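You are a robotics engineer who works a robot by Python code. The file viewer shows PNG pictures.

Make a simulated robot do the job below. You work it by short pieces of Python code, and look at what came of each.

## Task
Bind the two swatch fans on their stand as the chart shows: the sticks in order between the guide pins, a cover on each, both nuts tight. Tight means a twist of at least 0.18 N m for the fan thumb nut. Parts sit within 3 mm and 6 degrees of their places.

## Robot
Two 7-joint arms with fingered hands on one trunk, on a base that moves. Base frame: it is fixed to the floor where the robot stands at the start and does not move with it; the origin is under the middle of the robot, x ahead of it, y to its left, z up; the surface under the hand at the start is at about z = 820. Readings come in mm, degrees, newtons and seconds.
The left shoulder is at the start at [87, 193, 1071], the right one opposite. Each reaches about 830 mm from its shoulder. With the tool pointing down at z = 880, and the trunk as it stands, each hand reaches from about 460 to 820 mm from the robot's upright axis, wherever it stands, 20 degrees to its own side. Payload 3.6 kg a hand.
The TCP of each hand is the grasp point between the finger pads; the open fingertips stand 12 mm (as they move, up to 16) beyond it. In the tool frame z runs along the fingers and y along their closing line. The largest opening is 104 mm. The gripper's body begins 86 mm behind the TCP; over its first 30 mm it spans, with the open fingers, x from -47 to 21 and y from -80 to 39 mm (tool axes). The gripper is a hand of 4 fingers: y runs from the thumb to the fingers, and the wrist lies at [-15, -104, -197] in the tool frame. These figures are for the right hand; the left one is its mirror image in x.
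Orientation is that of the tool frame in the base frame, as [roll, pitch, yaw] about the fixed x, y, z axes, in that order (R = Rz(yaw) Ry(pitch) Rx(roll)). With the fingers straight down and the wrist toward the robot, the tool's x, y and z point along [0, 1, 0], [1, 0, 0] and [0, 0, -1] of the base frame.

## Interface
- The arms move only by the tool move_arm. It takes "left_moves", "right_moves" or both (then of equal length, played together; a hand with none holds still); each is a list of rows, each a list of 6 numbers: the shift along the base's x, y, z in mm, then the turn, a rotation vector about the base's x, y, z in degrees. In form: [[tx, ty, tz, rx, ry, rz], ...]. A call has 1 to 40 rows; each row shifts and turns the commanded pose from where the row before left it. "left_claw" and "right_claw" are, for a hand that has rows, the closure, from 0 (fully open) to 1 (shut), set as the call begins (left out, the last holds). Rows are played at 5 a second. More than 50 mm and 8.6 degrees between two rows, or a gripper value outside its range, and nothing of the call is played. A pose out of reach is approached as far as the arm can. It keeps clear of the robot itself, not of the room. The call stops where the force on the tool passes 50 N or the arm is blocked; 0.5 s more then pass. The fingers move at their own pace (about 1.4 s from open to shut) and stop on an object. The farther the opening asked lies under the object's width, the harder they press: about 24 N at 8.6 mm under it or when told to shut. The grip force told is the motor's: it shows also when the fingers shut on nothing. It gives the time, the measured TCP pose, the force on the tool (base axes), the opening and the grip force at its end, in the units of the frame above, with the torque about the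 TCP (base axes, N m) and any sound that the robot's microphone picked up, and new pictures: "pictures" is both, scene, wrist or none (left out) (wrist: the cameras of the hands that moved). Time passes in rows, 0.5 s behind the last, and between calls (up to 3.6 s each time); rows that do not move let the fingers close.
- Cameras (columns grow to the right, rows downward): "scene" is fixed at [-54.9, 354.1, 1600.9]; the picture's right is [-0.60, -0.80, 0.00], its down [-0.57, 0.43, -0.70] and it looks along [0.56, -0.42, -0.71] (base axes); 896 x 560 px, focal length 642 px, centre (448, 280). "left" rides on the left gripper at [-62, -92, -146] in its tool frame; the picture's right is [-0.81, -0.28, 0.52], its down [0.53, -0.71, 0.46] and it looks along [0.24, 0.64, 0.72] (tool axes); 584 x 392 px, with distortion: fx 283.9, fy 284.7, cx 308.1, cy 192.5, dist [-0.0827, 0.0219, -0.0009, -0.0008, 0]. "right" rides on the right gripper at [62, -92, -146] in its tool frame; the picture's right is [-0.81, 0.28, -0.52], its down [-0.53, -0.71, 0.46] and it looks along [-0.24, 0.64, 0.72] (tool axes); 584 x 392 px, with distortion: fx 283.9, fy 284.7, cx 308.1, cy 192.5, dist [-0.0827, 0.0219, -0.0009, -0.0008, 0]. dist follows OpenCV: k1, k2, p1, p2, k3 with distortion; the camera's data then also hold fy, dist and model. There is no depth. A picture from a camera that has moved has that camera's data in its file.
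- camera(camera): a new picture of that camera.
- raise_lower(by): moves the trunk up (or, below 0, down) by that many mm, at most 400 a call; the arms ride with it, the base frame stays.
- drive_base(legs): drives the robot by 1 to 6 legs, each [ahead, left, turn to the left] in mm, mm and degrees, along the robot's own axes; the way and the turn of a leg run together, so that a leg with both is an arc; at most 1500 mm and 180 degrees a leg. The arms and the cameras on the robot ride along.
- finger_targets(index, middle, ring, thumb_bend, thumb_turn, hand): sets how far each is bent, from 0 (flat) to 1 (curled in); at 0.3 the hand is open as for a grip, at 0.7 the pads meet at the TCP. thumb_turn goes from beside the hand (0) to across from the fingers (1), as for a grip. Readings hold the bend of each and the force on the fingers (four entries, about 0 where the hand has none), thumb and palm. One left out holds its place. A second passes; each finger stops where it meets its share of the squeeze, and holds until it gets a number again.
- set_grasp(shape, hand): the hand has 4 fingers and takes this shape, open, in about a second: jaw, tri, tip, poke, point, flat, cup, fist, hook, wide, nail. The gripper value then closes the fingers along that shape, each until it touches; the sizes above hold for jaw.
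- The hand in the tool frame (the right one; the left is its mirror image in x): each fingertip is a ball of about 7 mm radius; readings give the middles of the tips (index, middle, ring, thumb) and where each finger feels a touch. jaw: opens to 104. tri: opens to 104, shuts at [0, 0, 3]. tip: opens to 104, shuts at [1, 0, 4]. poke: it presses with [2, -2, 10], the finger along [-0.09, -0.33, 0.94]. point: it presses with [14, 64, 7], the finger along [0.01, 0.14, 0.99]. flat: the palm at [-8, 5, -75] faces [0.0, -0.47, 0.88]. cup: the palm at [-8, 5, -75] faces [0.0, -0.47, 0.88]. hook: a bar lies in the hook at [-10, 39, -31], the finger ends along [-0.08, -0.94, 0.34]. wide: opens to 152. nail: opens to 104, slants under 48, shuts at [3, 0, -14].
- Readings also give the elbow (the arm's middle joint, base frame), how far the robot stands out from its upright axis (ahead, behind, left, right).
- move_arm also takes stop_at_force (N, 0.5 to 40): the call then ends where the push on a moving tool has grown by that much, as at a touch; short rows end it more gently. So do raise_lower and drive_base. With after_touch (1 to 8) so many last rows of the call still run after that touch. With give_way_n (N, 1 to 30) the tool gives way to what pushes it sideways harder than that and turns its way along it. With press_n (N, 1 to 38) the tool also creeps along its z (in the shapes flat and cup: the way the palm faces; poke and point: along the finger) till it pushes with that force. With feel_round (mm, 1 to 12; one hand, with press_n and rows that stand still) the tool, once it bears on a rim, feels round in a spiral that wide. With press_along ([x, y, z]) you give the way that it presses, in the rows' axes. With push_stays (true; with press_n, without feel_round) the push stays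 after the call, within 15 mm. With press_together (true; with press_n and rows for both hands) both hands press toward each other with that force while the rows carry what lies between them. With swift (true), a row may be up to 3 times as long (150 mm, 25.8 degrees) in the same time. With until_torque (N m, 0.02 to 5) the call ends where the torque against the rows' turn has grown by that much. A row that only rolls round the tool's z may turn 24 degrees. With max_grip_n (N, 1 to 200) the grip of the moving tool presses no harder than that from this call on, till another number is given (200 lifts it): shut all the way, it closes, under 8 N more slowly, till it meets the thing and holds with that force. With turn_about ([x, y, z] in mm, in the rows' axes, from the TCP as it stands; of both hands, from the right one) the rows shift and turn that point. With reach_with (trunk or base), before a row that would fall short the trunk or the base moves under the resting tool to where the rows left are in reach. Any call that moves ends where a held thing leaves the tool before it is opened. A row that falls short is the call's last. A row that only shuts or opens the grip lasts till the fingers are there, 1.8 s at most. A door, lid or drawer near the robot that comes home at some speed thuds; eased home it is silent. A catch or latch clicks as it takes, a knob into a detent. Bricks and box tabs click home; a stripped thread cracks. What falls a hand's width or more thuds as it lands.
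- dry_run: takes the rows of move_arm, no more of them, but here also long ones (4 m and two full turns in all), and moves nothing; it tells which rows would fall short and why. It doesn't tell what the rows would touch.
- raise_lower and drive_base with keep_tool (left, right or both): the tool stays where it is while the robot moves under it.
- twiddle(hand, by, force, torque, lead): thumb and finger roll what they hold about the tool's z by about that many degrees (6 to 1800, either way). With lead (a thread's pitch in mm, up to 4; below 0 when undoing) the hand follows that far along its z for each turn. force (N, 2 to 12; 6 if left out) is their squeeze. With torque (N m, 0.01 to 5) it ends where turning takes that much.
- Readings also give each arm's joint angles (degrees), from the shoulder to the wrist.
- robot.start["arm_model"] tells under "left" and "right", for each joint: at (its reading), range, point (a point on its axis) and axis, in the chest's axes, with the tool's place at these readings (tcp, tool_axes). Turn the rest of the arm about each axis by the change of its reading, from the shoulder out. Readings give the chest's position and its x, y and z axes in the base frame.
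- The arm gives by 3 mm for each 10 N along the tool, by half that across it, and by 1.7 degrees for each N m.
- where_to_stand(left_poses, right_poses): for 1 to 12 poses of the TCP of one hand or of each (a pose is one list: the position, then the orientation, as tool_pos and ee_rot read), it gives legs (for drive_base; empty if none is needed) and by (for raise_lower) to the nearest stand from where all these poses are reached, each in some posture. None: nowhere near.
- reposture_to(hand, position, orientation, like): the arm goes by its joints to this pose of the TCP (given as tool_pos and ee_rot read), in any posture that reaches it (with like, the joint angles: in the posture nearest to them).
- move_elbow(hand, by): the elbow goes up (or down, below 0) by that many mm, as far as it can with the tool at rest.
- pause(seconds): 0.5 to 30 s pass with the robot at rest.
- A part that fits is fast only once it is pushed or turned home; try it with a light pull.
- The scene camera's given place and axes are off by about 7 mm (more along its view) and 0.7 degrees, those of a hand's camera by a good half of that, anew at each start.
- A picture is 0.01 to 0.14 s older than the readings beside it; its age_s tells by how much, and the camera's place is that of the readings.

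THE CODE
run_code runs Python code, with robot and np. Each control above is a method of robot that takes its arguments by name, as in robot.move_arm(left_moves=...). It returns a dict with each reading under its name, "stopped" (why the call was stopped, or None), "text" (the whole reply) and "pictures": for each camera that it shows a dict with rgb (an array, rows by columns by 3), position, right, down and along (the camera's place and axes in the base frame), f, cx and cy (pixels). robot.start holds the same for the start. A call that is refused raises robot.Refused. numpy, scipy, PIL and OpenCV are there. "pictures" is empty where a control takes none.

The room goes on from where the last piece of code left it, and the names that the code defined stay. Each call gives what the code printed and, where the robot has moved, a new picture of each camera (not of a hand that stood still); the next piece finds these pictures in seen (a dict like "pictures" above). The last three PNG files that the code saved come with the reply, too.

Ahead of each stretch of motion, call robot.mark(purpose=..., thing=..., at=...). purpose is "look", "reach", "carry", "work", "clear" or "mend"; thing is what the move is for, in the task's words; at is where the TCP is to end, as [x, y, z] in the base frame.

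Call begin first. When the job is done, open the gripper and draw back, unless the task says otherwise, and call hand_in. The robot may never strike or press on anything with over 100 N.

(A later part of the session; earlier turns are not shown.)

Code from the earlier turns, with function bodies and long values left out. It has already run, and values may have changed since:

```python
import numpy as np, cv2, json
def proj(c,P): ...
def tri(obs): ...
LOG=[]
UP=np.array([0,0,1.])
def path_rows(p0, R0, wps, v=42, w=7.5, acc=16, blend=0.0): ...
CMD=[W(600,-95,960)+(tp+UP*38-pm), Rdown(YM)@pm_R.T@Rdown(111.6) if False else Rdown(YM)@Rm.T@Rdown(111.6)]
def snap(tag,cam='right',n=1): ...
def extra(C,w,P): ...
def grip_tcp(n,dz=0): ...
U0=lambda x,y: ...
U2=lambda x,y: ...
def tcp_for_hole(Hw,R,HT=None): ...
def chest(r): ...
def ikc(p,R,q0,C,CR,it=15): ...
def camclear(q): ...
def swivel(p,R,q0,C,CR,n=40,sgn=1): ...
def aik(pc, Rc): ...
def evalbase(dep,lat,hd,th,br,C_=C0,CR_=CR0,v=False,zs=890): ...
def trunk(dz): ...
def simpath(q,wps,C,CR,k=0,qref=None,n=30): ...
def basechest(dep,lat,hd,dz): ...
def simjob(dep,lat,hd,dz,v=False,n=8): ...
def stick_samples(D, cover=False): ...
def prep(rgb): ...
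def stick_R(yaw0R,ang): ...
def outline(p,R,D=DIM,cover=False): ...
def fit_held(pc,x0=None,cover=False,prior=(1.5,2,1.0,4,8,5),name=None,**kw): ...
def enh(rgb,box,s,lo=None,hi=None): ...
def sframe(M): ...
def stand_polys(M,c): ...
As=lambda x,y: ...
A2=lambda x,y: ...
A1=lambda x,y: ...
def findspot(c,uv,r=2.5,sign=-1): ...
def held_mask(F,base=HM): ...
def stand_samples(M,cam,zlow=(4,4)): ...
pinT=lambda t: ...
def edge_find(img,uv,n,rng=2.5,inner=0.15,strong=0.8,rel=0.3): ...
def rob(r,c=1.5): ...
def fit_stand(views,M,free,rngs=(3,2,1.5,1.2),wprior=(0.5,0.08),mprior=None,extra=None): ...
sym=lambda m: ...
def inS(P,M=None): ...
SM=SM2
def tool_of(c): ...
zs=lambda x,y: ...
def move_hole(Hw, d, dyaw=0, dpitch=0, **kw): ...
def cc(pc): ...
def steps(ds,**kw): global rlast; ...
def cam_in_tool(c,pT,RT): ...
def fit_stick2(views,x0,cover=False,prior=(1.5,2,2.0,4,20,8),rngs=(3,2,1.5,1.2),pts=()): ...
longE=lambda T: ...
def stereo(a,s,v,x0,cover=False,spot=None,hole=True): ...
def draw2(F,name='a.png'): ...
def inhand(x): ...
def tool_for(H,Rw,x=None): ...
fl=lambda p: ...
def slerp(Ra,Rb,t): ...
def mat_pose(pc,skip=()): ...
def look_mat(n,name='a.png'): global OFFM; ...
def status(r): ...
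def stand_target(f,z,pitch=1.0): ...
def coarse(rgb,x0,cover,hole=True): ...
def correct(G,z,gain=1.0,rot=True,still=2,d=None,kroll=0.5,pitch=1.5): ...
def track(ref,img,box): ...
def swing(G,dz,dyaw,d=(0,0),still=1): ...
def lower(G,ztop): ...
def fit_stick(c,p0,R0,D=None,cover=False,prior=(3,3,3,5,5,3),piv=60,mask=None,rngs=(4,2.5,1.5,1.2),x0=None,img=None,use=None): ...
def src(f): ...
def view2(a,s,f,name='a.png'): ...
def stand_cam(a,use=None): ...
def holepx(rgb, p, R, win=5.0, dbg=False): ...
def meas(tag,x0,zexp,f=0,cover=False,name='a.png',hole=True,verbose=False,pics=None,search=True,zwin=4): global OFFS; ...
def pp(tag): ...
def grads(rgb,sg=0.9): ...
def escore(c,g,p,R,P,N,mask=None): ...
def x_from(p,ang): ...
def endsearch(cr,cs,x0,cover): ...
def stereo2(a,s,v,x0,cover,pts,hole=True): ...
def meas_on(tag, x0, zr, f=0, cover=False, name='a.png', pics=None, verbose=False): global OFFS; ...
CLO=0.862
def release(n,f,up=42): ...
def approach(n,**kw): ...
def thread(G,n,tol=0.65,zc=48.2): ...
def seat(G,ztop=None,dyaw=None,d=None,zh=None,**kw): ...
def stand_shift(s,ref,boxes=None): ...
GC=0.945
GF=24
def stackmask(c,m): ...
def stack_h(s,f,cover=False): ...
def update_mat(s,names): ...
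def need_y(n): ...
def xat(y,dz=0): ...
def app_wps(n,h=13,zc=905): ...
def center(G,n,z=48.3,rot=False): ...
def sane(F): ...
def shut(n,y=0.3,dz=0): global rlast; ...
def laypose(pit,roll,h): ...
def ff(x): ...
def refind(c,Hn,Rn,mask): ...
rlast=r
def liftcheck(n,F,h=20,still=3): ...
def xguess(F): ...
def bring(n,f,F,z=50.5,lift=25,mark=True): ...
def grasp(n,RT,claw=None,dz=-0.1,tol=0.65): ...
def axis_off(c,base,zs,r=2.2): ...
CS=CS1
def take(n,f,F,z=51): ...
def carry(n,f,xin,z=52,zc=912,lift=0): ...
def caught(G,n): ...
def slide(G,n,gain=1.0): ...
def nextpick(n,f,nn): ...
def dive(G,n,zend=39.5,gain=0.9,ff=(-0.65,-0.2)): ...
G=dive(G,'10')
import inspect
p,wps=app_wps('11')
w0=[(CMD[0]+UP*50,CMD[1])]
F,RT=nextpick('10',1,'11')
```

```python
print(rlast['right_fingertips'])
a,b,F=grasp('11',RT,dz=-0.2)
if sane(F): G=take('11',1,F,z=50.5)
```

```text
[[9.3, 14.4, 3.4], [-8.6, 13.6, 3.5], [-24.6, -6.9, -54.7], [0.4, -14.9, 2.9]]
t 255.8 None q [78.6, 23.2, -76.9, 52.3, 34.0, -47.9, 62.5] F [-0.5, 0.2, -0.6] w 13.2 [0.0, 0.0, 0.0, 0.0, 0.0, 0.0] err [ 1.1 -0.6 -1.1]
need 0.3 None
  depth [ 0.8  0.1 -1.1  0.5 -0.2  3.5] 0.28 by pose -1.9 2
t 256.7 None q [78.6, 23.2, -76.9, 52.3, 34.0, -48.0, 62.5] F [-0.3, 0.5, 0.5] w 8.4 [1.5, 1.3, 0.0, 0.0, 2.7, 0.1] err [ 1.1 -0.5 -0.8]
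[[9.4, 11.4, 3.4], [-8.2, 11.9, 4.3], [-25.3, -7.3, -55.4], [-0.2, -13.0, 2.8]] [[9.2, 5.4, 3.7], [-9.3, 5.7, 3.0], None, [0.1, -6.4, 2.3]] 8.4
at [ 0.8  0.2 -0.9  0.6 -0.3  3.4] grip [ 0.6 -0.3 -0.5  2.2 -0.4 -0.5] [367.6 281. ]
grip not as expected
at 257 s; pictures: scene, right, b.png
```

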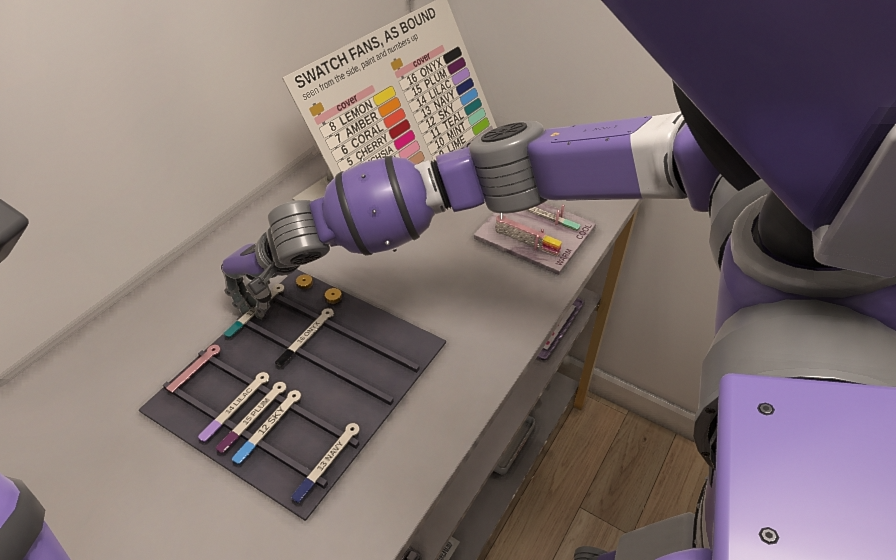

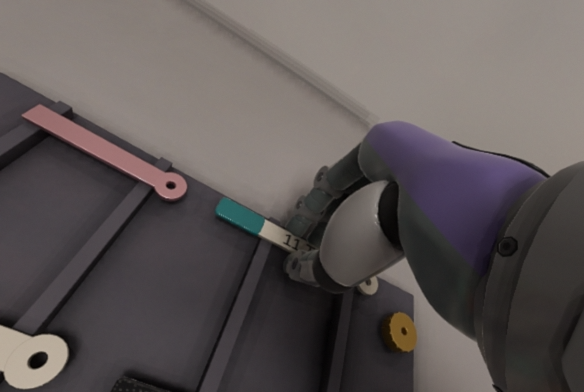

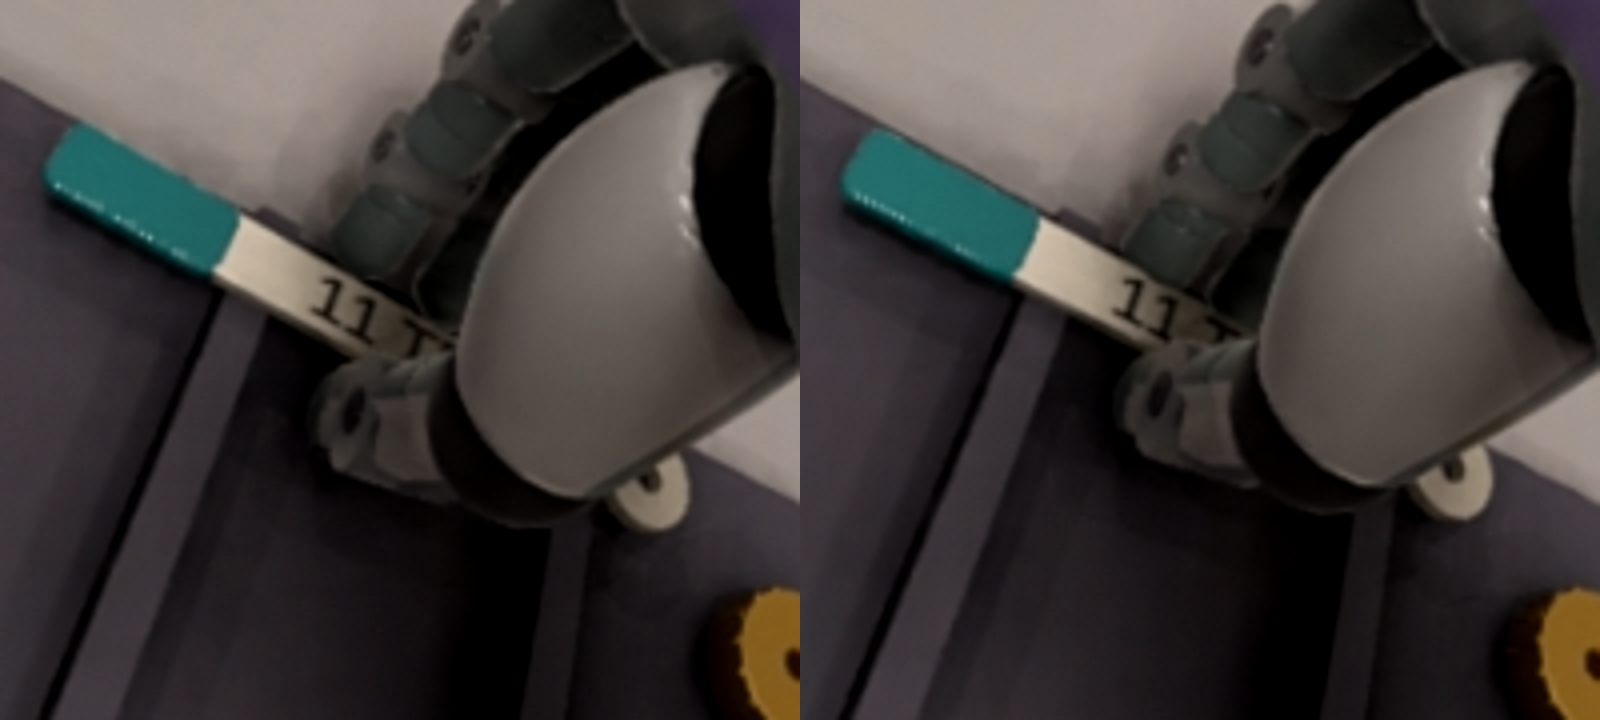

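```python
for L in LOG[-60:]:
    r=L['r']; print(r['t'],r['right_width'],r.get('right_grip_force'),r['right_finger forces'],r['right_fingertips'][0],r['right_fingertips'][1],r['right_fingertips'][3], r.get('right_finger bends',''))
print(rlast['text'])
print(GC,GF,CLO)
```

```text
118.6 13.0 None [0.1, 2.1, 0.0, 0.0, 0.0, 0.0] [9.0, 14.4, 5.3] [-9.0, 13.9, 3.9] [-0.2, -15.2, 3.6] 
123.8 9.2 None [3.8, 3.6, 0.0, 0.1, 7.4, 0.1] [9.4, 11.0, 3.6] [-9.3, 11.3, 2.8] [-0.3, -11.4, 1.7] 
125.1 9.2 None [3.9, 3.7, 0.1, 0.0, 7.4, 0.0] [9.4, 11.0, 3.6] [-9.3, 11.3, 2.8] [-0.3, -11.4, 1.7] 
126.7 9.4 None [4.5, 4.7, 0.1, 0.0, 8.1, 0.0] [9.4, 11.0, 3.6] [-9.3, 11.3, 2.8] [-0.3, -11.4, 1.7] 
128.6 12.5 None [0.0, 0.0, 0.0, 0.0, 0.1, 0.1] [9.6, 14.7, 4.4] [-8.9, 13.8, 4.3] [-0.4, -15.5, 3.1] 
132.0 12.5 None [0.1, 0.1, 0.0, 0.0, 0.0, 0.1] [9.6, 14.7, 4.4] [-8.9, 13.8, 4.3] [-0.4, -15.5, 3.1] 
133.2 12.5 None [0.0, 1.5, 0.0, 0.1, 0.0, 0.1] [9.6, 14.7, 4.4] [-8.9, 13.8, 4.3] [-0.4, -15.5, 3.1] 
138.3 9.1 None [4.2, 4.1, 0.0, 0.1, 8.3, 0.1] [9.5, 11.2, 3.8] [-9.2, 10.8, 3.2] [-0.5, -11.3, 3.0] 
139.2 9.0 None [3.9, 4.1, 0.0, 0.0, 8.0, 0.0] [9.5, 11.2, 3.8] [-7.9, 11.7, 2.8] [-0.5, -11.3, 3.0] 
140.5 9.4 None [3.6, 4.3, 0.0, 0.0, 7.7, 0.0] [9.5, 11.2, 3.8] [-7.9, 11.7, 2.8] [-0.5, -11.3, 3.0] 
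142.1 9.1 None [4.2, 4.2, 0.0, 0.0, 8.2, 0.0] [7.8, 11.3, 4.1] [-9.0, 12.4, 4.0] [-0.6, -10.1, 2.6] 
143.9 14.4 None [0.1, 0.1, 0.1, 0.0, 0.1, 0.0] [7.7, 13.9, 4.4] [-8.9, 13.8, 4.6] [0.1, -15.1, 2.9] 
147.5 14.4 None [0.1, 0.0, 0.0, 0.0, 0.1, 0.0] [7.7, 13.9, 4.4] [-8.9, 13.8, 4.6] [0.1, -15.1, 2.9] 
148.4 14.4 None [0.0, 0.1, 0.0, 0.0, 0.1, 0.0] [7.7, 13.9, 4.4] [-8.9, 13.8, 4.6] [0.1, -15.1, 2.9] 
154.0 6.9 None [4.1, 0.9, 0.2, 0.0, 4.7, 0.1] [8.7, 11.3, 3.6] [-8.8, 7.5, 2.7] [-0.1, -10.1, 1.9] 
158.8 4.3 None [0.8, 0.1, 0.0, 0.1, 0.8, 0.0] [8.7, 11.3, 3.6] [-9.5, 8.6, 3.5] [0.1, -10.3, 4.3] 
160.0 4.3 None [0.8, 0.1, 0.1, 0.0, 0.8, 0.0] [8.7, 11.3, 3.6] [-9.5, 8.6, 3.5] [0.1, -10.3, 4.3] 
163.1 21.1 None [0.0, 0.0, 0.0, 0.0, 0.0, 0.0] [7.8, 17.9, 3.9] [-9.1, 17.2, 4.3] [-0.9, -19.2, 3.8] 
164.2 14.0 None [0.1, 0.0, 0.0, 0.1, 0.0, 0.1] [8.8, 14.1, 4.1] [-8.6, 14.3, 4.3] [-0.2, -14.5, 2.7] 
164.8 14.6 None [0.1, 0.0, 0.0, 0.1, 0.1, 0.1] [8.8, 14.1, 4.1] [-8.8, 15.4, 5.0] [-0.2, -14.5, 2.7] 
168.8 5.4 None [0.0, 0.0, 0.0, 0.0, 0.0, 0.0] [8.5, 10.1, 3.7] [-8.2, 9.6, 4.8] [0.2, -10.8, 2.8] 
172.1 20.0 None [0.0, 0.0, 0.0, 0.1, 0.0, 0.0] [2.8, 15.9, -14.1] [-8.5, -2.9, -47.7] [2.3, -17.9, -16.3] 
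173.4 21.3 None [0.0, 0.0, 0.0, 0.0, 0.0, 0.0] [2.3, 18.0, -13.0] [-8.9, -4.3, -47.0] [2.0, -18.8, -15.4] 
180.7 6.6 None [3.7, 0.0, 0.0, 0.0, 3.9, 0.0] [3.6, 10.2, -14.5] [-8.5, -3.6, -57.0] [2.4, -13.5, -15.0] 
181.4 6.6 None [3.8, 0.0, 0.0, 0.1, 3.8, 0.1] [3.6, 10.2, -14.5] [-8.5, -3.6, -57.0] [2.4, -13.5, -15.0] 
184.2 19.8 None [0.1, 0.0, 0.0, 0.0, 0.0, 0.0] [3.6, 17.9, -14.1] [-8.8, -4.2, -46.1] [3.4, -18.1, -15.3] 
186.9 19.7 None [0.0, 0.1, 0.0, 0.1, 0.1, 0.0] [8.1, 12.9, 3.9] [-9.7, 15.8, 3.1] [0.2, -18.4, 2.5] 
188.1 13.2 None [0.1, 0.0, 0.0, 0.0, 0.0, 0.0] [7.5, 13.4, 3.7] [-8.6, 14.1, 4.1] [-0.6, -14.9, 3.4] 
190.7 8.8 None [3.7, 3.2, 0.0, 0.0, 6.9, 0.1] [9.9, 10.8, 3.7] [-8.5, 10.6, 3.7] [0.3, -11.7, 3.0] 
194.6 8.8 None [3.4, 2.9, 0.0, 0.0, 6.4, 0.1] [9.9, 10.8, 3.7] [-8.5, 10.6, 3.7] [0.4, -10.6, 3.1] 
195.9 8.8 None [3.4, 3.0, 0.0, 0.0, 6.4, 0.0] [9.9, 10.8, 3.7] [-8.5, 10.6, 3.7] [0.4, -10.6, 3.1] 
197.4 7.8 None [3.5, 4.4, 0.0, 0.0, 7.3, 0.1] [9.9, 10.8, 3.7] [-7.8, 10.9, 3.3] [0.2, -11.9, 2.9] 
199.2 14.5 None [0.1, 0.0, 0.0, 0.0, 0.0, 0.0] [9.3, 14.5, 4.1] [-7.9, 13.8, 4.1] [0.3, -15.0, 2.9] 
202.7 14.5 None [0.0, 0.0, 0.0, 0.0, 0.0, 0.1] [9.3, 14.5, 4.1] [-9.4, 14.4, 4.4] [0.3, -15.0, 2.9] 
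203.6 14.5 None [0.0, 0.0, 0.1, 0.0, 0.0, 0.1] [9.3, 14.5, 4.1] [-9.4, 14.4, 4.4] [0.3, -15.0, 2.9] 
204.1 14.5 None [0.0, 0.0, 0.0, 0.0, 0.0, 0.0] [9.3, 14.5, 4.1] [-9.4, 14.4, 4.4] [0.3, -15.0, 2.9] 
206.7 8.7 None [4.2, 4.1, 0.0, 0.1, 8.3, 0.0] [8.8, 10.4, 4.1] [-9.2, 11.2, 3.5] [0.0, -11.4, 2.6] 
210.5 8.9 None [3.8, 4.2, 0.0, 0.1, 8.0, 0.1] [8.8, 10.4, 4.1] [-8.0, 11.1, 2.6] [0.0, -11.4, 2.6] 
211.8 9.0 None [3.8, 4.3, 0.0, 0.0, 8.1, 0.1] [8.8, 10.4, 4.1] [-8.0, 11.1, 2.6] [0.0, -11.4, 2.6] 
213.3 9.3 None [4.7, 4.6, 0.0, 0.1, 7.6, 0.0] [8.8, 10.4, 4.1] [-8.0, 11.1, 2.6] [-0.1, -10.6, 1.9] 
214.1 9.3 None [4.6, 4.5, 0.0, 0.1, 8.0, 0.0] [8.8, 10.4, 4.1] [-8.0, 11.1, 2.6] [-0.1, -10.6, 1.9] 
215.9 15.9 None [0.0, 0.0, 0.0, 0.0, 0.1, 0.0] [9.4, 13.9, 4.2] [-8.2, 13.5, 4.0] [-0.1, -15.1, 2.8] 
219.8 16.0 None [0.0, 0.0, 0.1, 0.0, 0.1, 0.0] [9.4, 15.4, 4.2] [-8.2, 13.5, 4.0] [-0.1, -15.1, 2.8] 
221.2 16.0 None [0.0, 0.1, 0.1, 0.1, 0.1, 0.1] [9.4, 15.4, 4.2] [-8.2, 13.5, 4.0] [-0.1, -15.1, 2.8] 
221.6 16.0 None [0.0, 0.1, 0.1, 0.0, 0.0, 0.1] [9.4, 15.4, 4.2] [-8.2, 13.5, 4.0] [-0.1, -15.1, 2.8] 
224.0 9.1 None [4.1, 4.6, 0.1, 0.0, 8.6, 0.0] [7.8, 11.2, 4.0] [-9.0, 12.1, 3.4] [-1.1, -12.6, 2.7] 
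228.5 9.2 None [3.9, 4.7, 0.0, 0.0, 8.5, 0.0] [8.8, 11.3, 3.0] [-8.2, 11.3, 4.3] [-0.1, -11.8, 2.7] 
229.9 9.2 None [3.6, 5.1, 0.0, 0.0, 8.6, 0.1] [8.8, 11.3, 3.0] [-8.2, 11.3, 4.3] [-0.1, -11.8, 2.7] 
231.1 9.2 None [3.7, 4.8, 0.0, 0.2, 8.6, 0.0] [8.8, 11.3, 3.0] [-8.2, 11.3, 4.3] [-0.1, -11.8, 2.7] 
232.9 9.0 None [3.1, 4.7, 0.0, 0.1, 7.7, 0.1] [9.4, 11.6, 3.9] [-8.2, 11.3, 4.3] [-0.1, -11.8, 2.7] 
235.0 16.0 None [0.0, 0.0, 0.1, 0.0, 0.0, 0.1] [8.6, 13.8, 3.6] [-9.4, 15.6, 3.9] [-0.1, -15.6, 3.3] 
238.4 16.0 None [0.0, 0.1, 0.0, 0.0, 0.1, 0.0] [8.8, 15.2, 3.6] [-9.4, 15.6, 3.9] [-0.6, -14.2, 3.1] 
239.8 16.0 None [0.1, 0.0, 0.0, 0.1, 0.0, 0.1] [8.8, 15.2, 3.6] [-9.4, 15.6, 3.9] [-0.6, -14.2, 3.1] 
242.2 10.2 None [5.2, 5.4, 0.0, 0.1, 10.7, 0.0] [8.4, 11.0, 2.6] [-8.9, 10.4, 3.6] [-0.4, -10.7, 1.8] 
246.1 10.3 None [5.2, 5.4, 0.0, 0.0, 10.8, 0.1] [8.4, 11.0, 2.6] [-8.9, 10.4, 3.6] [-1.4, -11.4, 1.8] 
247.5 10.3 None [5.2, 5.7, 0.0, 0.0, 10.7, 0.1] [8.4, 11.0, 2.6] [-8.9, 10.4, 3.6] [-1.4, -11.4, 1.8] 
249.4 10.3 None [5.2, 5.5, 0.0, 0.0, 10.7, 0.1] [8.4, 11.0, 2.6] [-8.9, 10.4, 3.6] [-1.4, -11.4, 1.8] 
251.1 16.2 None [0.0, 0.1, 0.2, 0.0, 0.1, 0.0] [9.2, 12.6, 2.4] [-8.6, 13.6, 3.5] [0.4, -14.9, 2.9] 
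255.0 13.2 None [0.0, 0.0, 0.1, 0.0, 0.0, 0.0] [9.3, 14.4, 3.4] [-8.6, 13.6, 3.5] [0.4, -14.9, 2.9] 
255.8 13.2 None [0.0, 0.0, 0.0, 0.0, 0.0, 0.0] [9.3, 14.4, 3.4] [-8.6, 13.6, 3.5] [0.4, -14.9, 2.9] 
t: 256.7
left_tool_pos: [232.7, 494.5, 1272.1]
left_ee_rot: [179.8, 0.0, 125.6]
left_ft_force: [0.1, -0.7, -0.1]
left_mean force: [-0.21, 0.19, 0.08]
left_wrist_torque: [-0.01, -0.01, 0.02]
left_width: 103.5
left_grasp_force: 0.2
left_shape: jaw
left_bend: [0.3, 0.3, 0.3, 0.3, 0.97]
left_finger forces: [0.1, 0.0, 0.1, 0.0, 0.1, 0.0]
left_fingertips: [[-6.1, 57.8, 3.1], [11.1, 58.9, 4.1], [28.2, 60.5, 0.2], [-0.1, -59.1, 2.3]]
left_joint angles: [92.9, 50.1, -23.6, 101.5, 61.7, -114.5, 26.4]
left_elbow: [-27.1, 444.8, 1230.5]
right_tool_pos: [672.6, 196.5, 842.6]
right_ee_rot: [177.7, -2.9, 110.6]
right_ft_force: [-0.3, 0.5, 0.5]
right_mean force: [0.16, -0.12, 0.05]
right_wrist_torque: [0.01, 0.01, 0.01]
right_width: 8.4
right_grasp_force: 8.4
right_shape: tri
right_bend: [0.66, 0.66, 0.95, 0.67, 1.0]
right_finger forces: [1.5, 1.3, 0.0, 0.0, 2.7, 0.1]
right_fingertips: [[9.4, 11.4, 3.4], [-8.2, 11.9, 4.3], [-25.3, -7.3, -55.4], [-0.2, -13.0, 2.8]]
right_touch: [[9.2, 5.4, 3.7], [-9.3, 5.7, 3.0], -, [0.1, -6.4, 2.3]]
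right_joint angles: [78.6, 23.2, -76.9, 52.3, 34.0, -48.0, 62.5]
right_elbow: [434.1, -103.0, 1123.2]
right joints allow a turn about the tool's z of: [40.0, -30.0]
trunk travel left (down, up): [-486.0, 51.0]
robot x, y, heading: [16.3, -47.5, 36.3]
stands out: [721.0, 260.0, 502.0, 360.0]
chest position: [37.0, -32.5, 1267.6]
chest axes: [[0.7719, 0.5562, -0.3079], [-0.5846, 0.8113, 0.0], [0.2498, 0.18, 0.9514]]
0.945 24 0.862
at 257 s; pictures: none, as the robot has not moved
```

```python
r=robot.camera(camera='right'); print({k:v for k,v in r.items() if k.startswith('right_') or k=='t'})
```

```text
{}
at 257 s; pictures: none, as the robot has not moved
```

```python
r=robot.pause(seconds=0.5); rlast=r; status(r); print(r['right_fingertips'],r.get('right_touch'),r['right_grasp_force'],r['right_bend'])
a=snap('g11b',n=3); F=fit_held(a,F['x'],cover=False,prior=(1.5,3,1,4,8,5),rngs=(5,2.5,1.5,1.2),name='a.png'); print(np.round(F['x'],1))
```

```text
t 257.2 None q [78.6, 23.2, -76.9, 52.3, 34.0, -48.0, 62.5] F [-0.7, -0.3, 0.0] w 8.5 [3.6, 3.7, 0.0, 0.0, 7.2, 0.1] err [ 1.1 -0.5 -0.8]
[[9.4, 11.4, 3.4], [-8.0, 11.4, 3.9], [-25.7, -6.8, -60.6], [0.2, -10.5, 3.5]] [[8.4, 6.1, 4.6], [-8.0, 7.6, 3.4], None, [0.2, -5.4, 3.3]] 8.5 [0.67, 0.67, 0.99, 0.67, 1.0]
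[ 0.7 -0.3 -0.   3.1 -1.6  5. ]
at 257 s; pictures: scene, a.png
```

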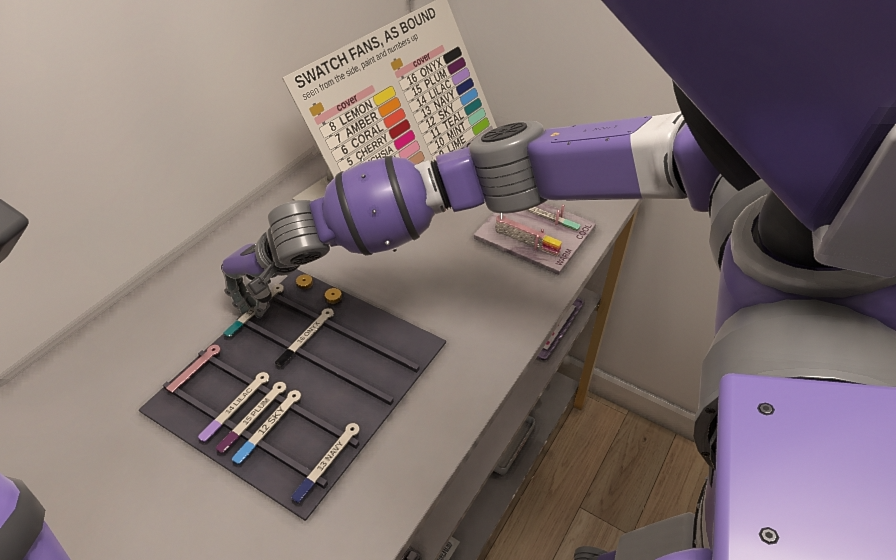

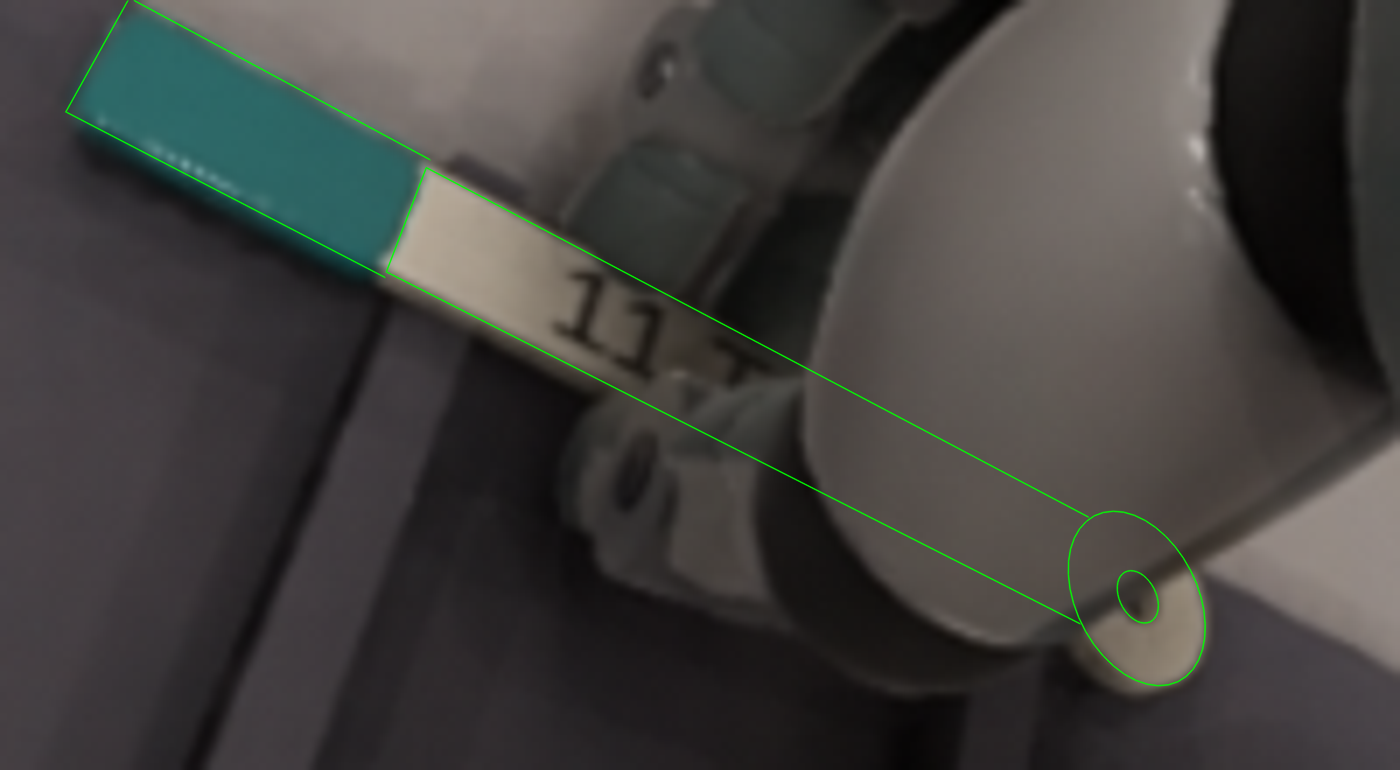

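```python
if sane(F): G=take('11',1,F,z=50.5)
```

```text
t 258.7 None q [79.7, 24.8, -76.1, 56.1, 34.5, -51.0, 62.4] F [0.6, 0.4, -0.8] w 8.8 [3.5, 2.9, 0.0, 0.1, 6.4, 0.1] err [-0.5 -0.5 -3.6]
[[9.4, 11.4, 3.4], [-8.8, 11.7, 3.9], [-25.7, -4.0, -66.4], [0.2, -12.2, 3.3]] [[9.0, 4.7, 3.7], [-9.6, 6.1, 3.0], None, [0.5, -5.4, 3.3]]
lift [ 0.5 -0.3 -0.7  1.6 -1.5  4.9] [366.6 282.2] 0.23
t 263.0 None q [60.8, 79.1, -77.6, 43.5, 146.5, -86.2, -125.1] F [-0.3, -1.3, 0.4] w 8.5 [2.6, 2.4, 0.0, 0.0, 5.1, 0.0] err [ 0.9 -0.  -2.5]
[[9.3, 9.6, 3.5], [-8.8, 11.7, 3.9], [-25.7, -4.0, -66.4], [-0.8, -11.8, 2.9]] [[8.0, 4.2, 2.7], [-8.6, 5.8, 4.5], None, [-0.6, -6.5, 3.5]]
hov11 hole [ 0.82  2.09 47.92] ('tri', [1.16, 2.64, 47.73], [0.07, 0.08], 0.78) pins [ 0.  50.8] ypr [ 1.6  2.2 -1.2] x [-0.8 -1.6 -3.4  2.9 -1.9  4. ] uh [365.7 280.6] w [-0.93  0.03  0.32  0.06 -0.08  0.07]
at 263 s; pictures: scene, right, c.png, a.png
```

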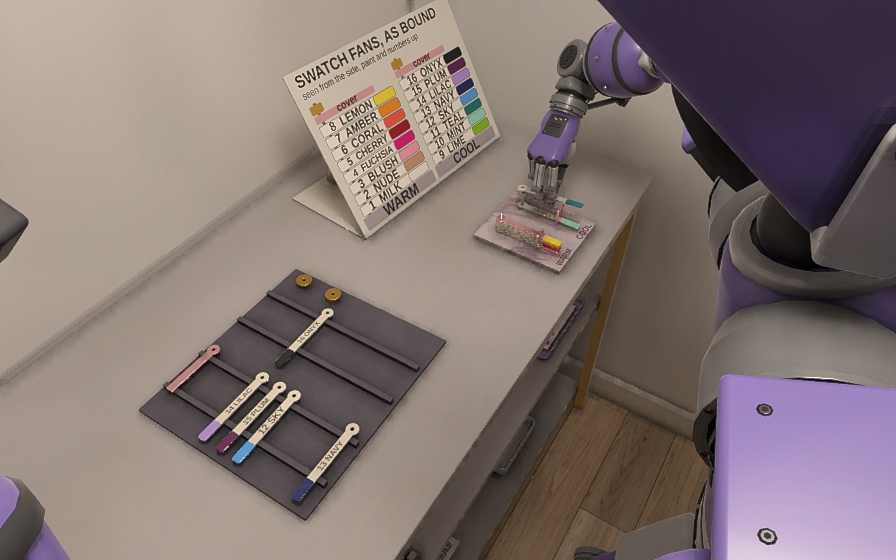

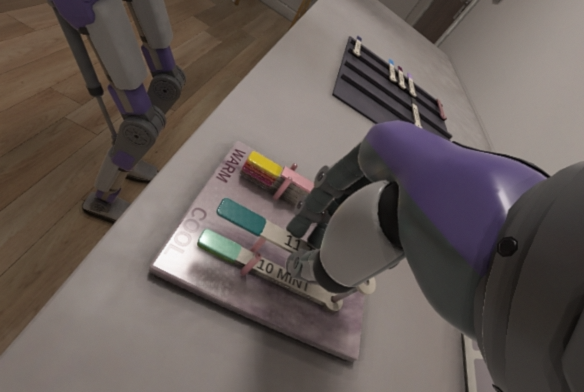

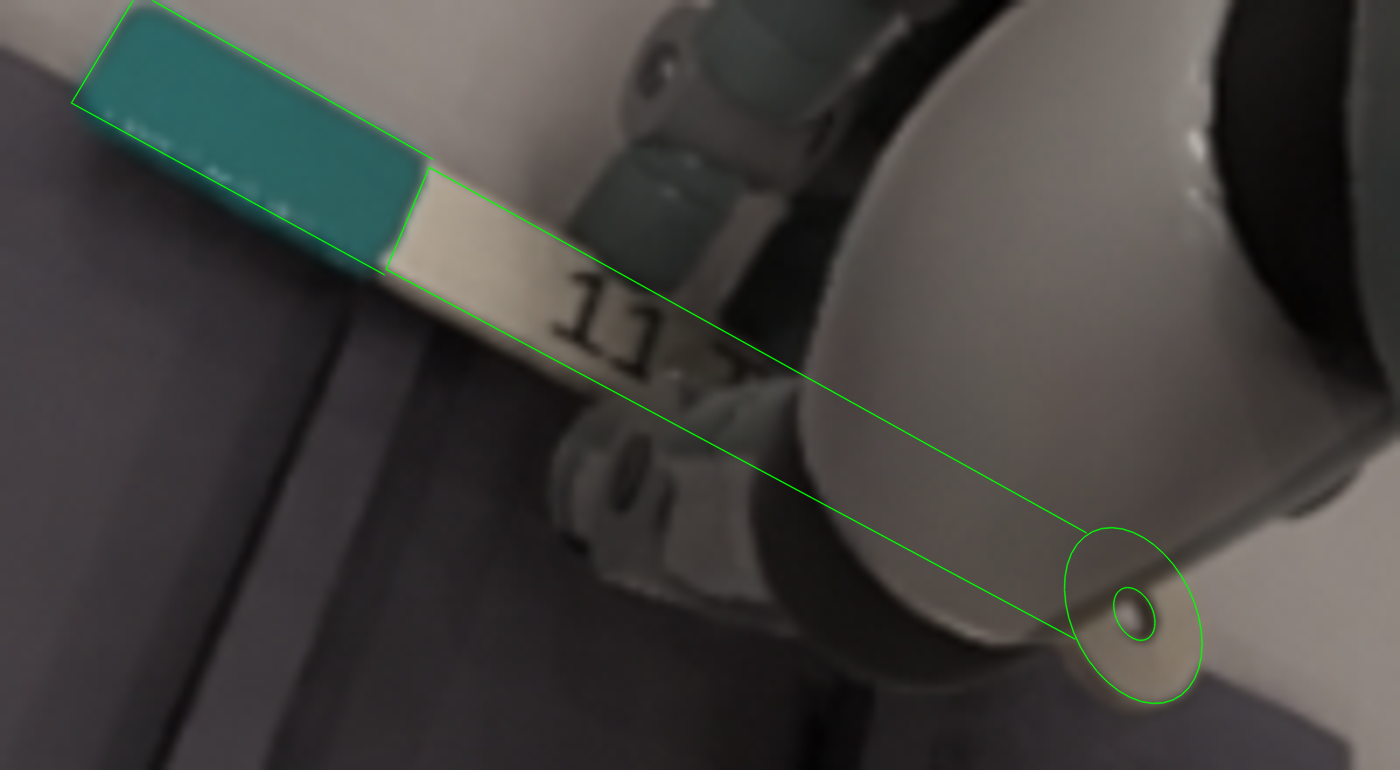

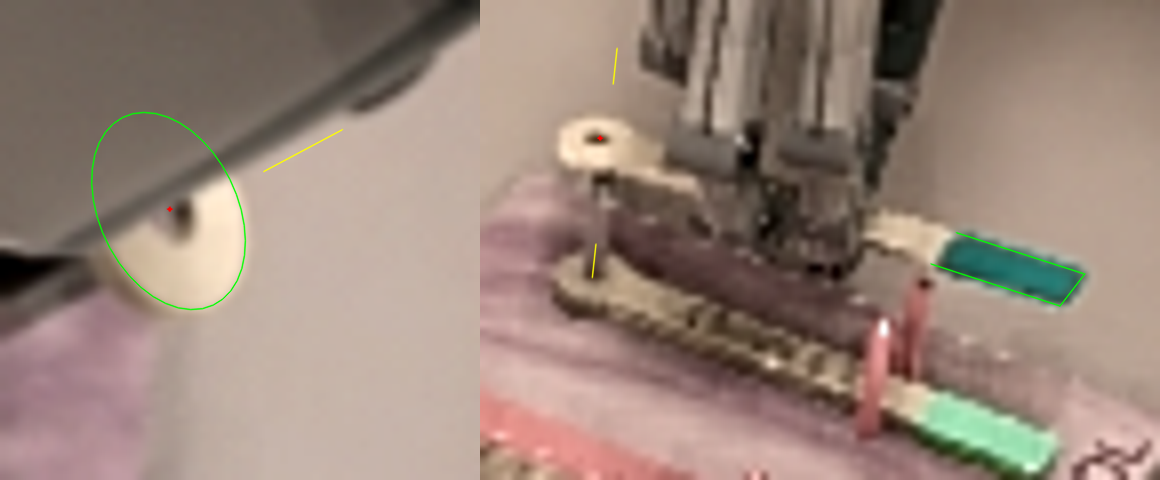

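```python
G=center(G,'11',z=48.3)
```

```text
t 264.0 None q [60.8, 78.9, -77.5, 42.7, 146.4, -86.8, -125.4] F [0.8, -0.1, -0.8] w 9.2 [3.7, 3.2, 0.0, 0.0, 7.0, 0.0] err [ 0.3 -1.7 -2.4]
hov11 hole [ 0.33 -0.43 49.34] ('tri', [0.36, 0.07, 49.36], [-0.07, -0.08], 0.76) pins [-2.4 52. ] ypr [ 1.5  2.  -1. ] x [-0.6 -1.6 -3.   2.9 -1.6  4.3] uh [366.1 280.4] w [-0.22  0.64 -0.27  0.11 -0.12  0.11]
at 264 s; pictures: scene, b.png
```

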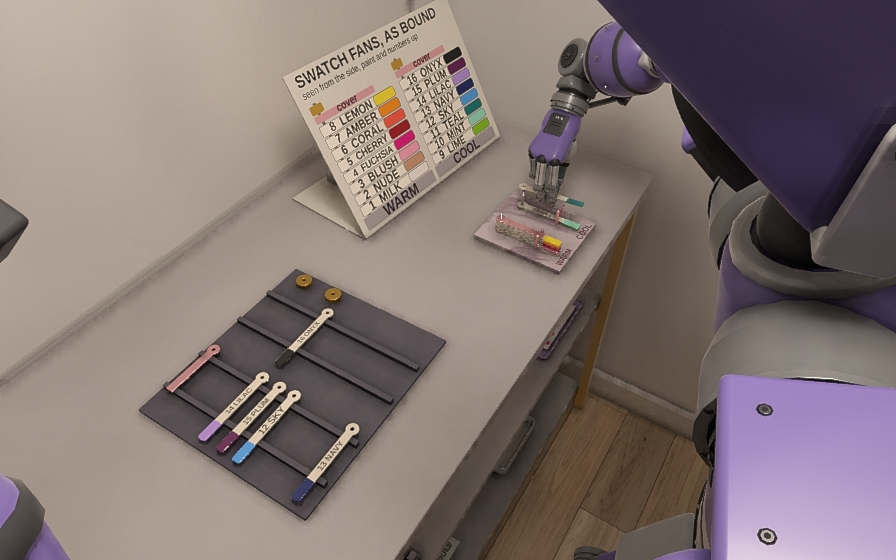

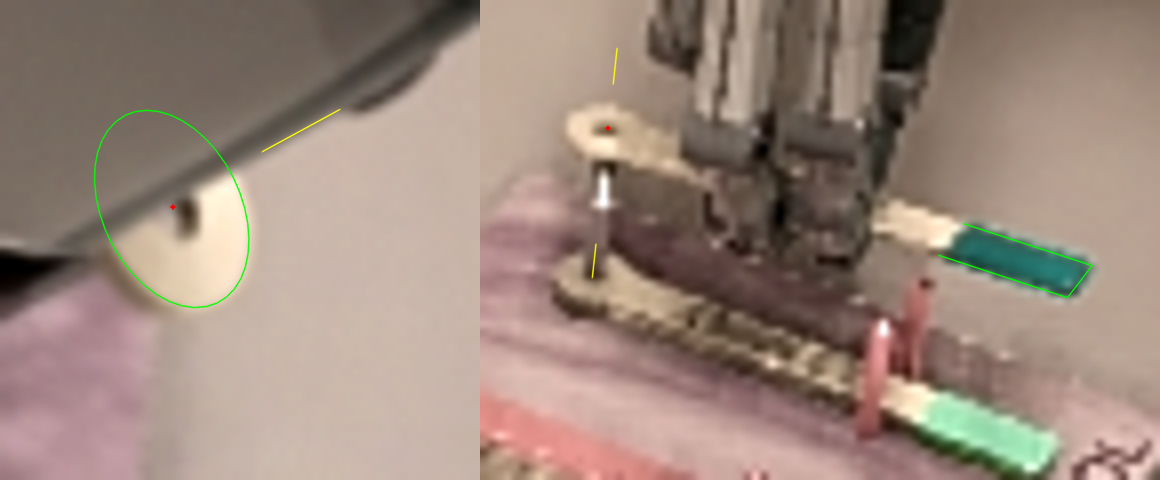

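```python
print(G.keys())
a=G['a']; s=G['s']; print(a.keys())
from PIL import Image, ImageDraw
def zoom(rgb,box,k):
    im=Image.fromarray(np.clip(rgb,0,255).astype(np.uint8)).crop(box); return im.resize((im.width*k,im.height*k),Image.BICUBIC)
ims=[]
for tag in ['hov11']:
    pass
rg=a['c']['rgb']
im=zoom(rg,(350,264,386,300),20); d=ImageDraw.Draw(im)
for u,col in [((366.1,280.4),'red'),((366.6,282.2),'lime')]:
    x=(u[0]-350+0.5)*20;y=(u[1]-264+.5)*20; d.ellipse([x-3,y-3,x+3,y+3],fill=col)
im.save('a.png')
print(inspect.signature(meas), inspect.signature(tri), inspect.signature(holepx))
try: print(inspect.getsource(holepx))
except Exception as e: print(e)
```

```text
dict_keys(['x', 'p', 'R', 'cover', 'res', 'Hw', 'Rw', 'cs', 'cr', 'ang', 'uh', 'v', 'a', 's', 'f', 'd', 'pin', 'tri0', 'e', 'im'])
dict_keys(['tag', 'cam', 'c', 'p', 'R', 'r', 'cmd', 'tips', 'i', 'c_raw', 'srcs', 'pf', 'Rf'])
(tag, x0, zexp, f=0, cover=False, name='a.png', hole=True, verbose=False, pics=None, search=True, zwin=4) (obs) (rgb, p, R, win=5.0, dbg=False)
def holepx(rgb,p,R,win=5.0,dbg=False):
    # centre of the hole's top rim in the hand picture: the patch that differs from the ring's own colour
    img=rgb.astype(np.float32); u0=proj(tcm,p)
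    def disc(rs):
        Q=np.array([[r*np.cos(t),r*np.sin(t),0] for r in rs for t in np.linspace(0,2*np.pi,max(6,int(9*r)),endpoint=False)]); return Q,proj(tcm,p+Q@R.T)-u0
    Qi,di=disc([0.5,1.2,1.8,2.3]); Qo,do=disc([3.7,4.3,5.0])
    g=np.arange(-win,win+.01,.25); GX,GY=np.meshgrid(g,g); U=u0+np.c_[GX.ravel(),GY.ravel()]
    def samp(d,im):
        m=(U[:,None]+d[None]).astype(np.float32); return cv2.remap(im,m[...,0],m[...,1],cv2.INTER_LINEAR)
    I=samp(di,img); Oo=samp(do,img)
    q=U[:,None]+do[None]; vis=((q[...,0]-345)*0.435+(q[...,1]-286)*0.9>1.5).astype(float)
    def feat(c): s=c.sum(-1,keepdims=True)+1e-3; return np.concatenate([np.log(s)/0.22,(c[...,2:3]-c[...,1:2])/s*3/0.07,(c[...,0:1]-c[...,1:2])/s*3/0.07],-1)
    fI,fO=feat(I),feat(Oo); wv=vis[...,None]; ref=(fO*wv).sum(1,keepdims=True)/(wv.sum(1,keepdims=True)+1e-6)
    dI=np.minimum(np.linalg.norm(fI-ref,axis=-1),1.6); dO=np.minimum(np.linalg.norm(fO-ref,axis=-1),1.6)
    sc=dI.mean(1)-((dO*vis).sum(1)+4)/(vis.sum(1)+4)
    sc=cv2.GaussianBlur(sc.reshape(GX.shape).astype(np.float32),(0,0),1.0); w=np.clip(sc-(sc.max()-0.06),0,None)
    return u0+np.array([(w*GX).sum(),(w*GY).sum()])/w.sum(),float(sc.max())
at 264 s; pictures: a.png
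```

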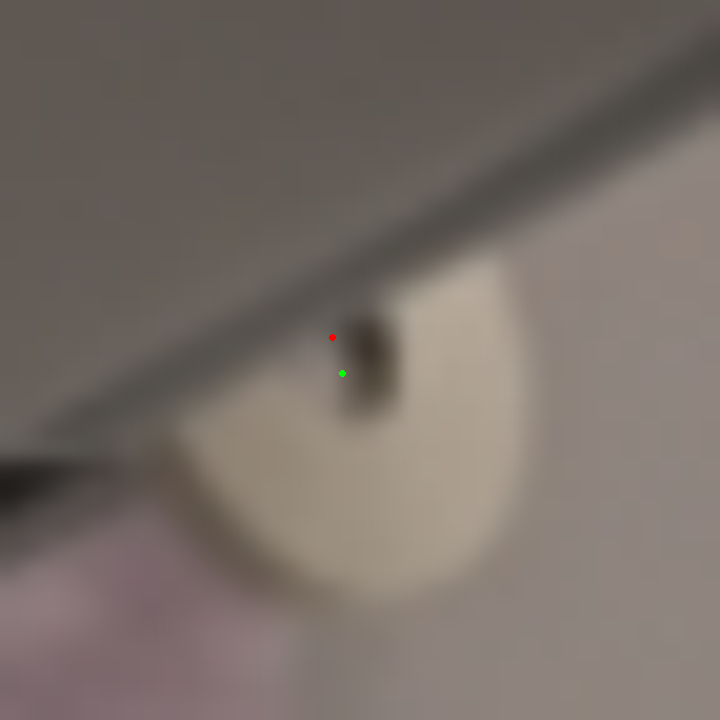

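```python
print(G['v'],G['uh'],G['tri0'],G['d'],G['e'])
def retri(G,uh):
    v=G['v']; vv=v if np.size(v)==2 else v[0]
    P=tri([(G['cr'],np.array(uh,float)),(G['cs'],np.array(vv,float))]); return P
for uh in [(366.1,280.4),(366.6,281.1),(366.6,282.2)]:
    P=retri(G,uh); 
    try: print(uh,np.round(inS(P[0])+[0,79,0],2),P[1])
    except Exception as e: print(P)
```

```text
{'c': {'position': array([ 564.74469569, -456.49645825, 1030.62142863]), 'right': array([0.71433809, 0.50132673, 0.48825465]), 'down': array([ 0.69806534, -0.46136635, -0.54758184]), 'along': array([-0.04925315,  0.73199221, -0.67953037]), 'f': 283.9, 'cx': 308.1, 'cy': 192.5, 'fy': 284.7, 'dist': array([-0.0827,  0.0219, -0.0009, -0.0008,  0.    ]), 'model': 'radial', 'age_s': 0.043, 'rgb': array([[[ 81,  66,  52],
        [ 82,  66,  53],
        [ 82,  65,  51],
        ...,
        [159, 150, 144],
        [159, 150, 144],
        [159, 149, 144]],

       [[ 82,  66,  53],
        [ 81,  66,  52],
        [ 81,  65,  51],
        ...,
        [159, 150, 144],
        [160, 150, 144],
        [159, 150, 144]],

       [[ 80,  64,  50],
        [ 79,  63,  50],
        [ 79,  64,  50],
        ...,
        [159, 150, 144],
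        [160, 150, 144],
        [161, 151, 145]],

       ...,

       [[122, 113, 107],
        [123, 114, 107],
        [123, 114, 108],
        ...,
        [ 52,  48,  46],
        [ 52,  49,  46],
        [ 52,  49,  46]],

       [[122, 113, 108],
        [123, 114, 108],
        [123, 114, 108],
        ...,
        [ 52,  48,  46],
        [ 52,  49,  46],
        [ 52,  49,  46]],

       [[123, 113, 107],
        [123, 114, 108],
        [123, 114, 108],
        ...,
        [ 52,  48,  46],
        [ 52,  49,  46],
        [ 52,  48,  46]]], shape=(392, 584, 3), dtype=uint8)}, 'mask': array([[0, 0, 0, ..., 0, 0, 0],
       [0, 0, 0, ..., 0, 0, 0],
       [0, 0, 0, ..., 0, 0, 0],
       ...,
       [0, 0, 0, ..., 1, 1, 1],
       [0, 0, 0, ..., 1, 1, 1],
       [0, 0, 0, ..., 1, 1, 1]], shape=(392, 584), dtype=uint8), 'zlow': (4, 4), 'use': <function meas.<locals>.<lambda> at 0x7f324820ea20>, 'img': array([[[ 79.0370481 ,  65.67249438,  49.44811288],
        [ 83.15378862,  65.97136705,  54.81888307],
        [ 81.64966132,  63.92094684,  49.96537709],
        ...,
        [159.14534501, 150.30888143, 144.49015194],
        [157.90354842, 150.29562428, 143.72145596],
        [159.95796675, 147.9233067 , 144.35639272]],

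       [[ 83.66431209,  65.98953667,  55.00213179],
        [ 80.55216168,  67.38800904,  51.90190255],
        [ 81.45966896,  64.77345075,  50.55316808],
        ...,
        [158.39821749, 149.87724599, 143.77498882],
        [161.65530227, 150.16274531, 144.34132941],
        [156.88232404, 149.97415882, 143.39523123]],

       [[ 80.70581009,  65.2468325 ,  49.38703512],
        [ 78.31966666,  61.20855763,  49.70009068],
        [ 79.26531993,  65.5395524 ,  50.84143117],
        ...,
        [158.71482473, 149.82157046, 144.16292092],
        [158.91938048, 149.15653051, 142.90535525],
        [163.15668066, 152.12862732, 146.40101429]],

       ...,

       [[121.57440811, 111.97800835, 107.05331345],
        [123.27958196, 114.28229872, 105.92384256],
        [122.5509988 , 114.07803665, 108.32801116],
        ...,
        [ 51.33475949,  46.70809828,  45.57048334],
        [ 51.72608197,  49.47789338,  45.52195386],
        [ 52.16194892,  48.47990554,  46.15817984]],

       [[120.95695405, 112.6343155 , 108.69049295],
        [123.37984755, 114.2606027 , 108.44090001],
        [123.34948145, 114.2444822 , 107.77544595],
        ...,
        [ 52.34882919,  48.22958526,  46.12986596],
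        [ 52.03291057,  49.07621705,  46.13454894],
        [ 51.97640474,  49.48992945,  45.95583095]],

       [[123.89333519, 112.39631488, 105.56991777],
        [122.7323301 , 114.30629786, 108.14688767],
        [123.23504313, 114.05437932, 108.39364037],
        ...,
        [ 51.45397082,  46.95323188,  45.9315992 ],
        [ 52.08973012,  50.00062105,  45.93372369],
        [ 51.95870493,  46.33449499,  46.02159403]]], shape=(392, 584, 3)), 'w': array([-0.22379429,  0.63749759, -0.27341769,  0.10701546, -0.11529568,  0.11382318]), 'cf': {'position': array([ 564.52090141, -455.85896066, 1030.34801094]), 'right': array([0.71235676, 0.5018297 , 0.49062694]), 'down': array([ 0.70008084, -0.45895533, -0.54703458]), 'along': array([-0.04934234,  0.7331623 , -0.67826129]), 'f': 283.9, 'cx': 308.1, 'cy': 192.5, 'fy': 284.7, 'dist': array([-0.0827,  0.0219, -0.0009, -0.0008,  0.    ]), 'model': 'radial', 'age_s': 0.043, 'rgb': array([[[ 81,  66,  52],
        [ 82,  66,  53],
        [ 82,  65,  51],
        ...,
        [159, 150, 144],
        [159, 150, 144],
        [159, 149, 144]],

       [[ 82,  66,  53],
        [ 81,  66,  52],
        [ 81,  65,  51],
        ...,
        [159, 150, 144],
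        [160, 150, 144],
        [159, 150, 144]],

       [[ 80,  64,  50],
        [ 79,  63,  50],
        [ 79,  64,  50],
        ...,
        [159, 150, 144],
        [160, 150, 144],
        [161, 151, 145]],

       ...,

       [[122, 113, 107],
        [123, 114, 107],
        [123, 114, 108],
        ...,
        [ 52,  48,  46],
        [ 52,  49,  46],
        [ 52,  49,  46]],

       [[122, 113, 108],
        [123, 114, 108],
        [123, 114, 108],
        ...,
        [ 52,  48,  46],
        [ 52,  49,  46],
        [ 52,  49,  46]],

       [[123, 113, 107],
        [123, 114, 108],
        [123, 114, 108],
        ...,
        [ 52,  48,  46],
        [ 52,  49,  46],
        [ 52,  48,  46]]], shape=(392, 584, 3), dtype=uint8)}} [366.12597314 280.37760138] [ 0.36        0.07358951 49.36      ] [ 0.33       -0.42641049 49.34      ] [-0.07 -0.08]
Traceback (most recent call last):
  File "code195", line 6, in <module>
    P=retri(G,uh);
  File "code195", line 3, in retri
    v=G['v']; vv=v if np.size(v)==2 else v[0]
                                         ~^^^
KeyError: 0
at 264 s; pictures: none, as the robot has not moved
```

```python
O,s1,s2=sframe(SM)
def W(d,f=1): return O-f*SM['sp']*s2+d[0]*s1+d[1]*s2+d[2]*UP
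def retri(G,uh):
    P0=W(G['tri0'],G['f']); us=proj(G['cs'],P0); u0=proj(G['cr'],P0)
    P=tri([(G['cr'],u0+np.array(uh)-G['uh']),(G['cs'],us)]); P=P[0] if isinstance(P,tuple) else P
    return inS(P)+np.array([0,SM['sp']*G['f'],0])
for uh in [(366.1,280.4),(366.6,281.1),(366.6,282.2)]: print(uh,np.round(retri(G,uh),2))
```

```text
(366.1, 280.4) [ 13.23 -72.32  61.16]
(366.6, 281.1) [ 12.91 -73.52  62.93]
(366.6, 282.2) [ 12.53 -75.23  65.2 ]
at 264 s; pictures: none, as the robot has not moved
```

```python
print(type(G['cs']),type(G['cr']),SM['sp'])
def retri(G,uh):
    P0=W(G['tri0'],G['f']); cf=G['v']['cf']; us=proj(CS,P0); u0=proj(cf,P0)
    P=tri([(cf,u0+np.array(uh)-G['uh']),(CS,us)]); P=P[0] if isinstance(P,tuple) else P
    return inS(P)+np.array([0,SM['sp']*G['f'],0]),u0
for uh in [(366.1,280.4),(366.6,281.1),(366.6,282.2)]: print(uh,[np.round(z,2) for z in retri(G,uh)])
print(np.round(tri([(G['v']['cf'],proj(G['v']['cf'],W([0,0,48]))),(CS,proj(CS,W([0,0,48])))])[0],2),W([0,0,48]))
```

```text
<class 'dict'> <class 'dict'> 78.99358951375658
(366.1, 280.4) [array([ 0.36,  0.06, 49.34]), array([366.23, 279.77])]
(366.6, 281.1) [array([ 0.68, -0.27, 49.21]), array([366.23, 279.77])]
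(366.6, 282.2) [array([ 1.  , -0.84, 48.78]), array([366.23, 279.77])]
[ 628.49 -314.57  877.  ] [ 628.49295955 -314.57231301  877.00413195]
at 264 s; pictures: none, as the robot has not moved
```

```python
G['tri0']=np.array([0.68,-0.27,49.2]); G0=G; G=dive(G,'11',ff=(-0.1,0))
```

```text
t 265.3 None F [0.0, 0.3, 1.2] err [ 0.7  1.  -2.5] w 9.2 [4.1, 4.3, 0.0, 0.1, 8.4, 0.0]
thr11 z 40.5 hole [-0.72 -1.2  41.79] pins [-1.3 42.4] ypr [ 0.1  0.5 -0.6] x [-0.7 -1.9 -3.1  1.6 -0.   4.6] uh [367.4 281.1] w [-0.74 -0.96  0.51  0.08 -0.11  0.12]
  pitch change 1.6
at 265 s; pictures: scene, right, a.png
```

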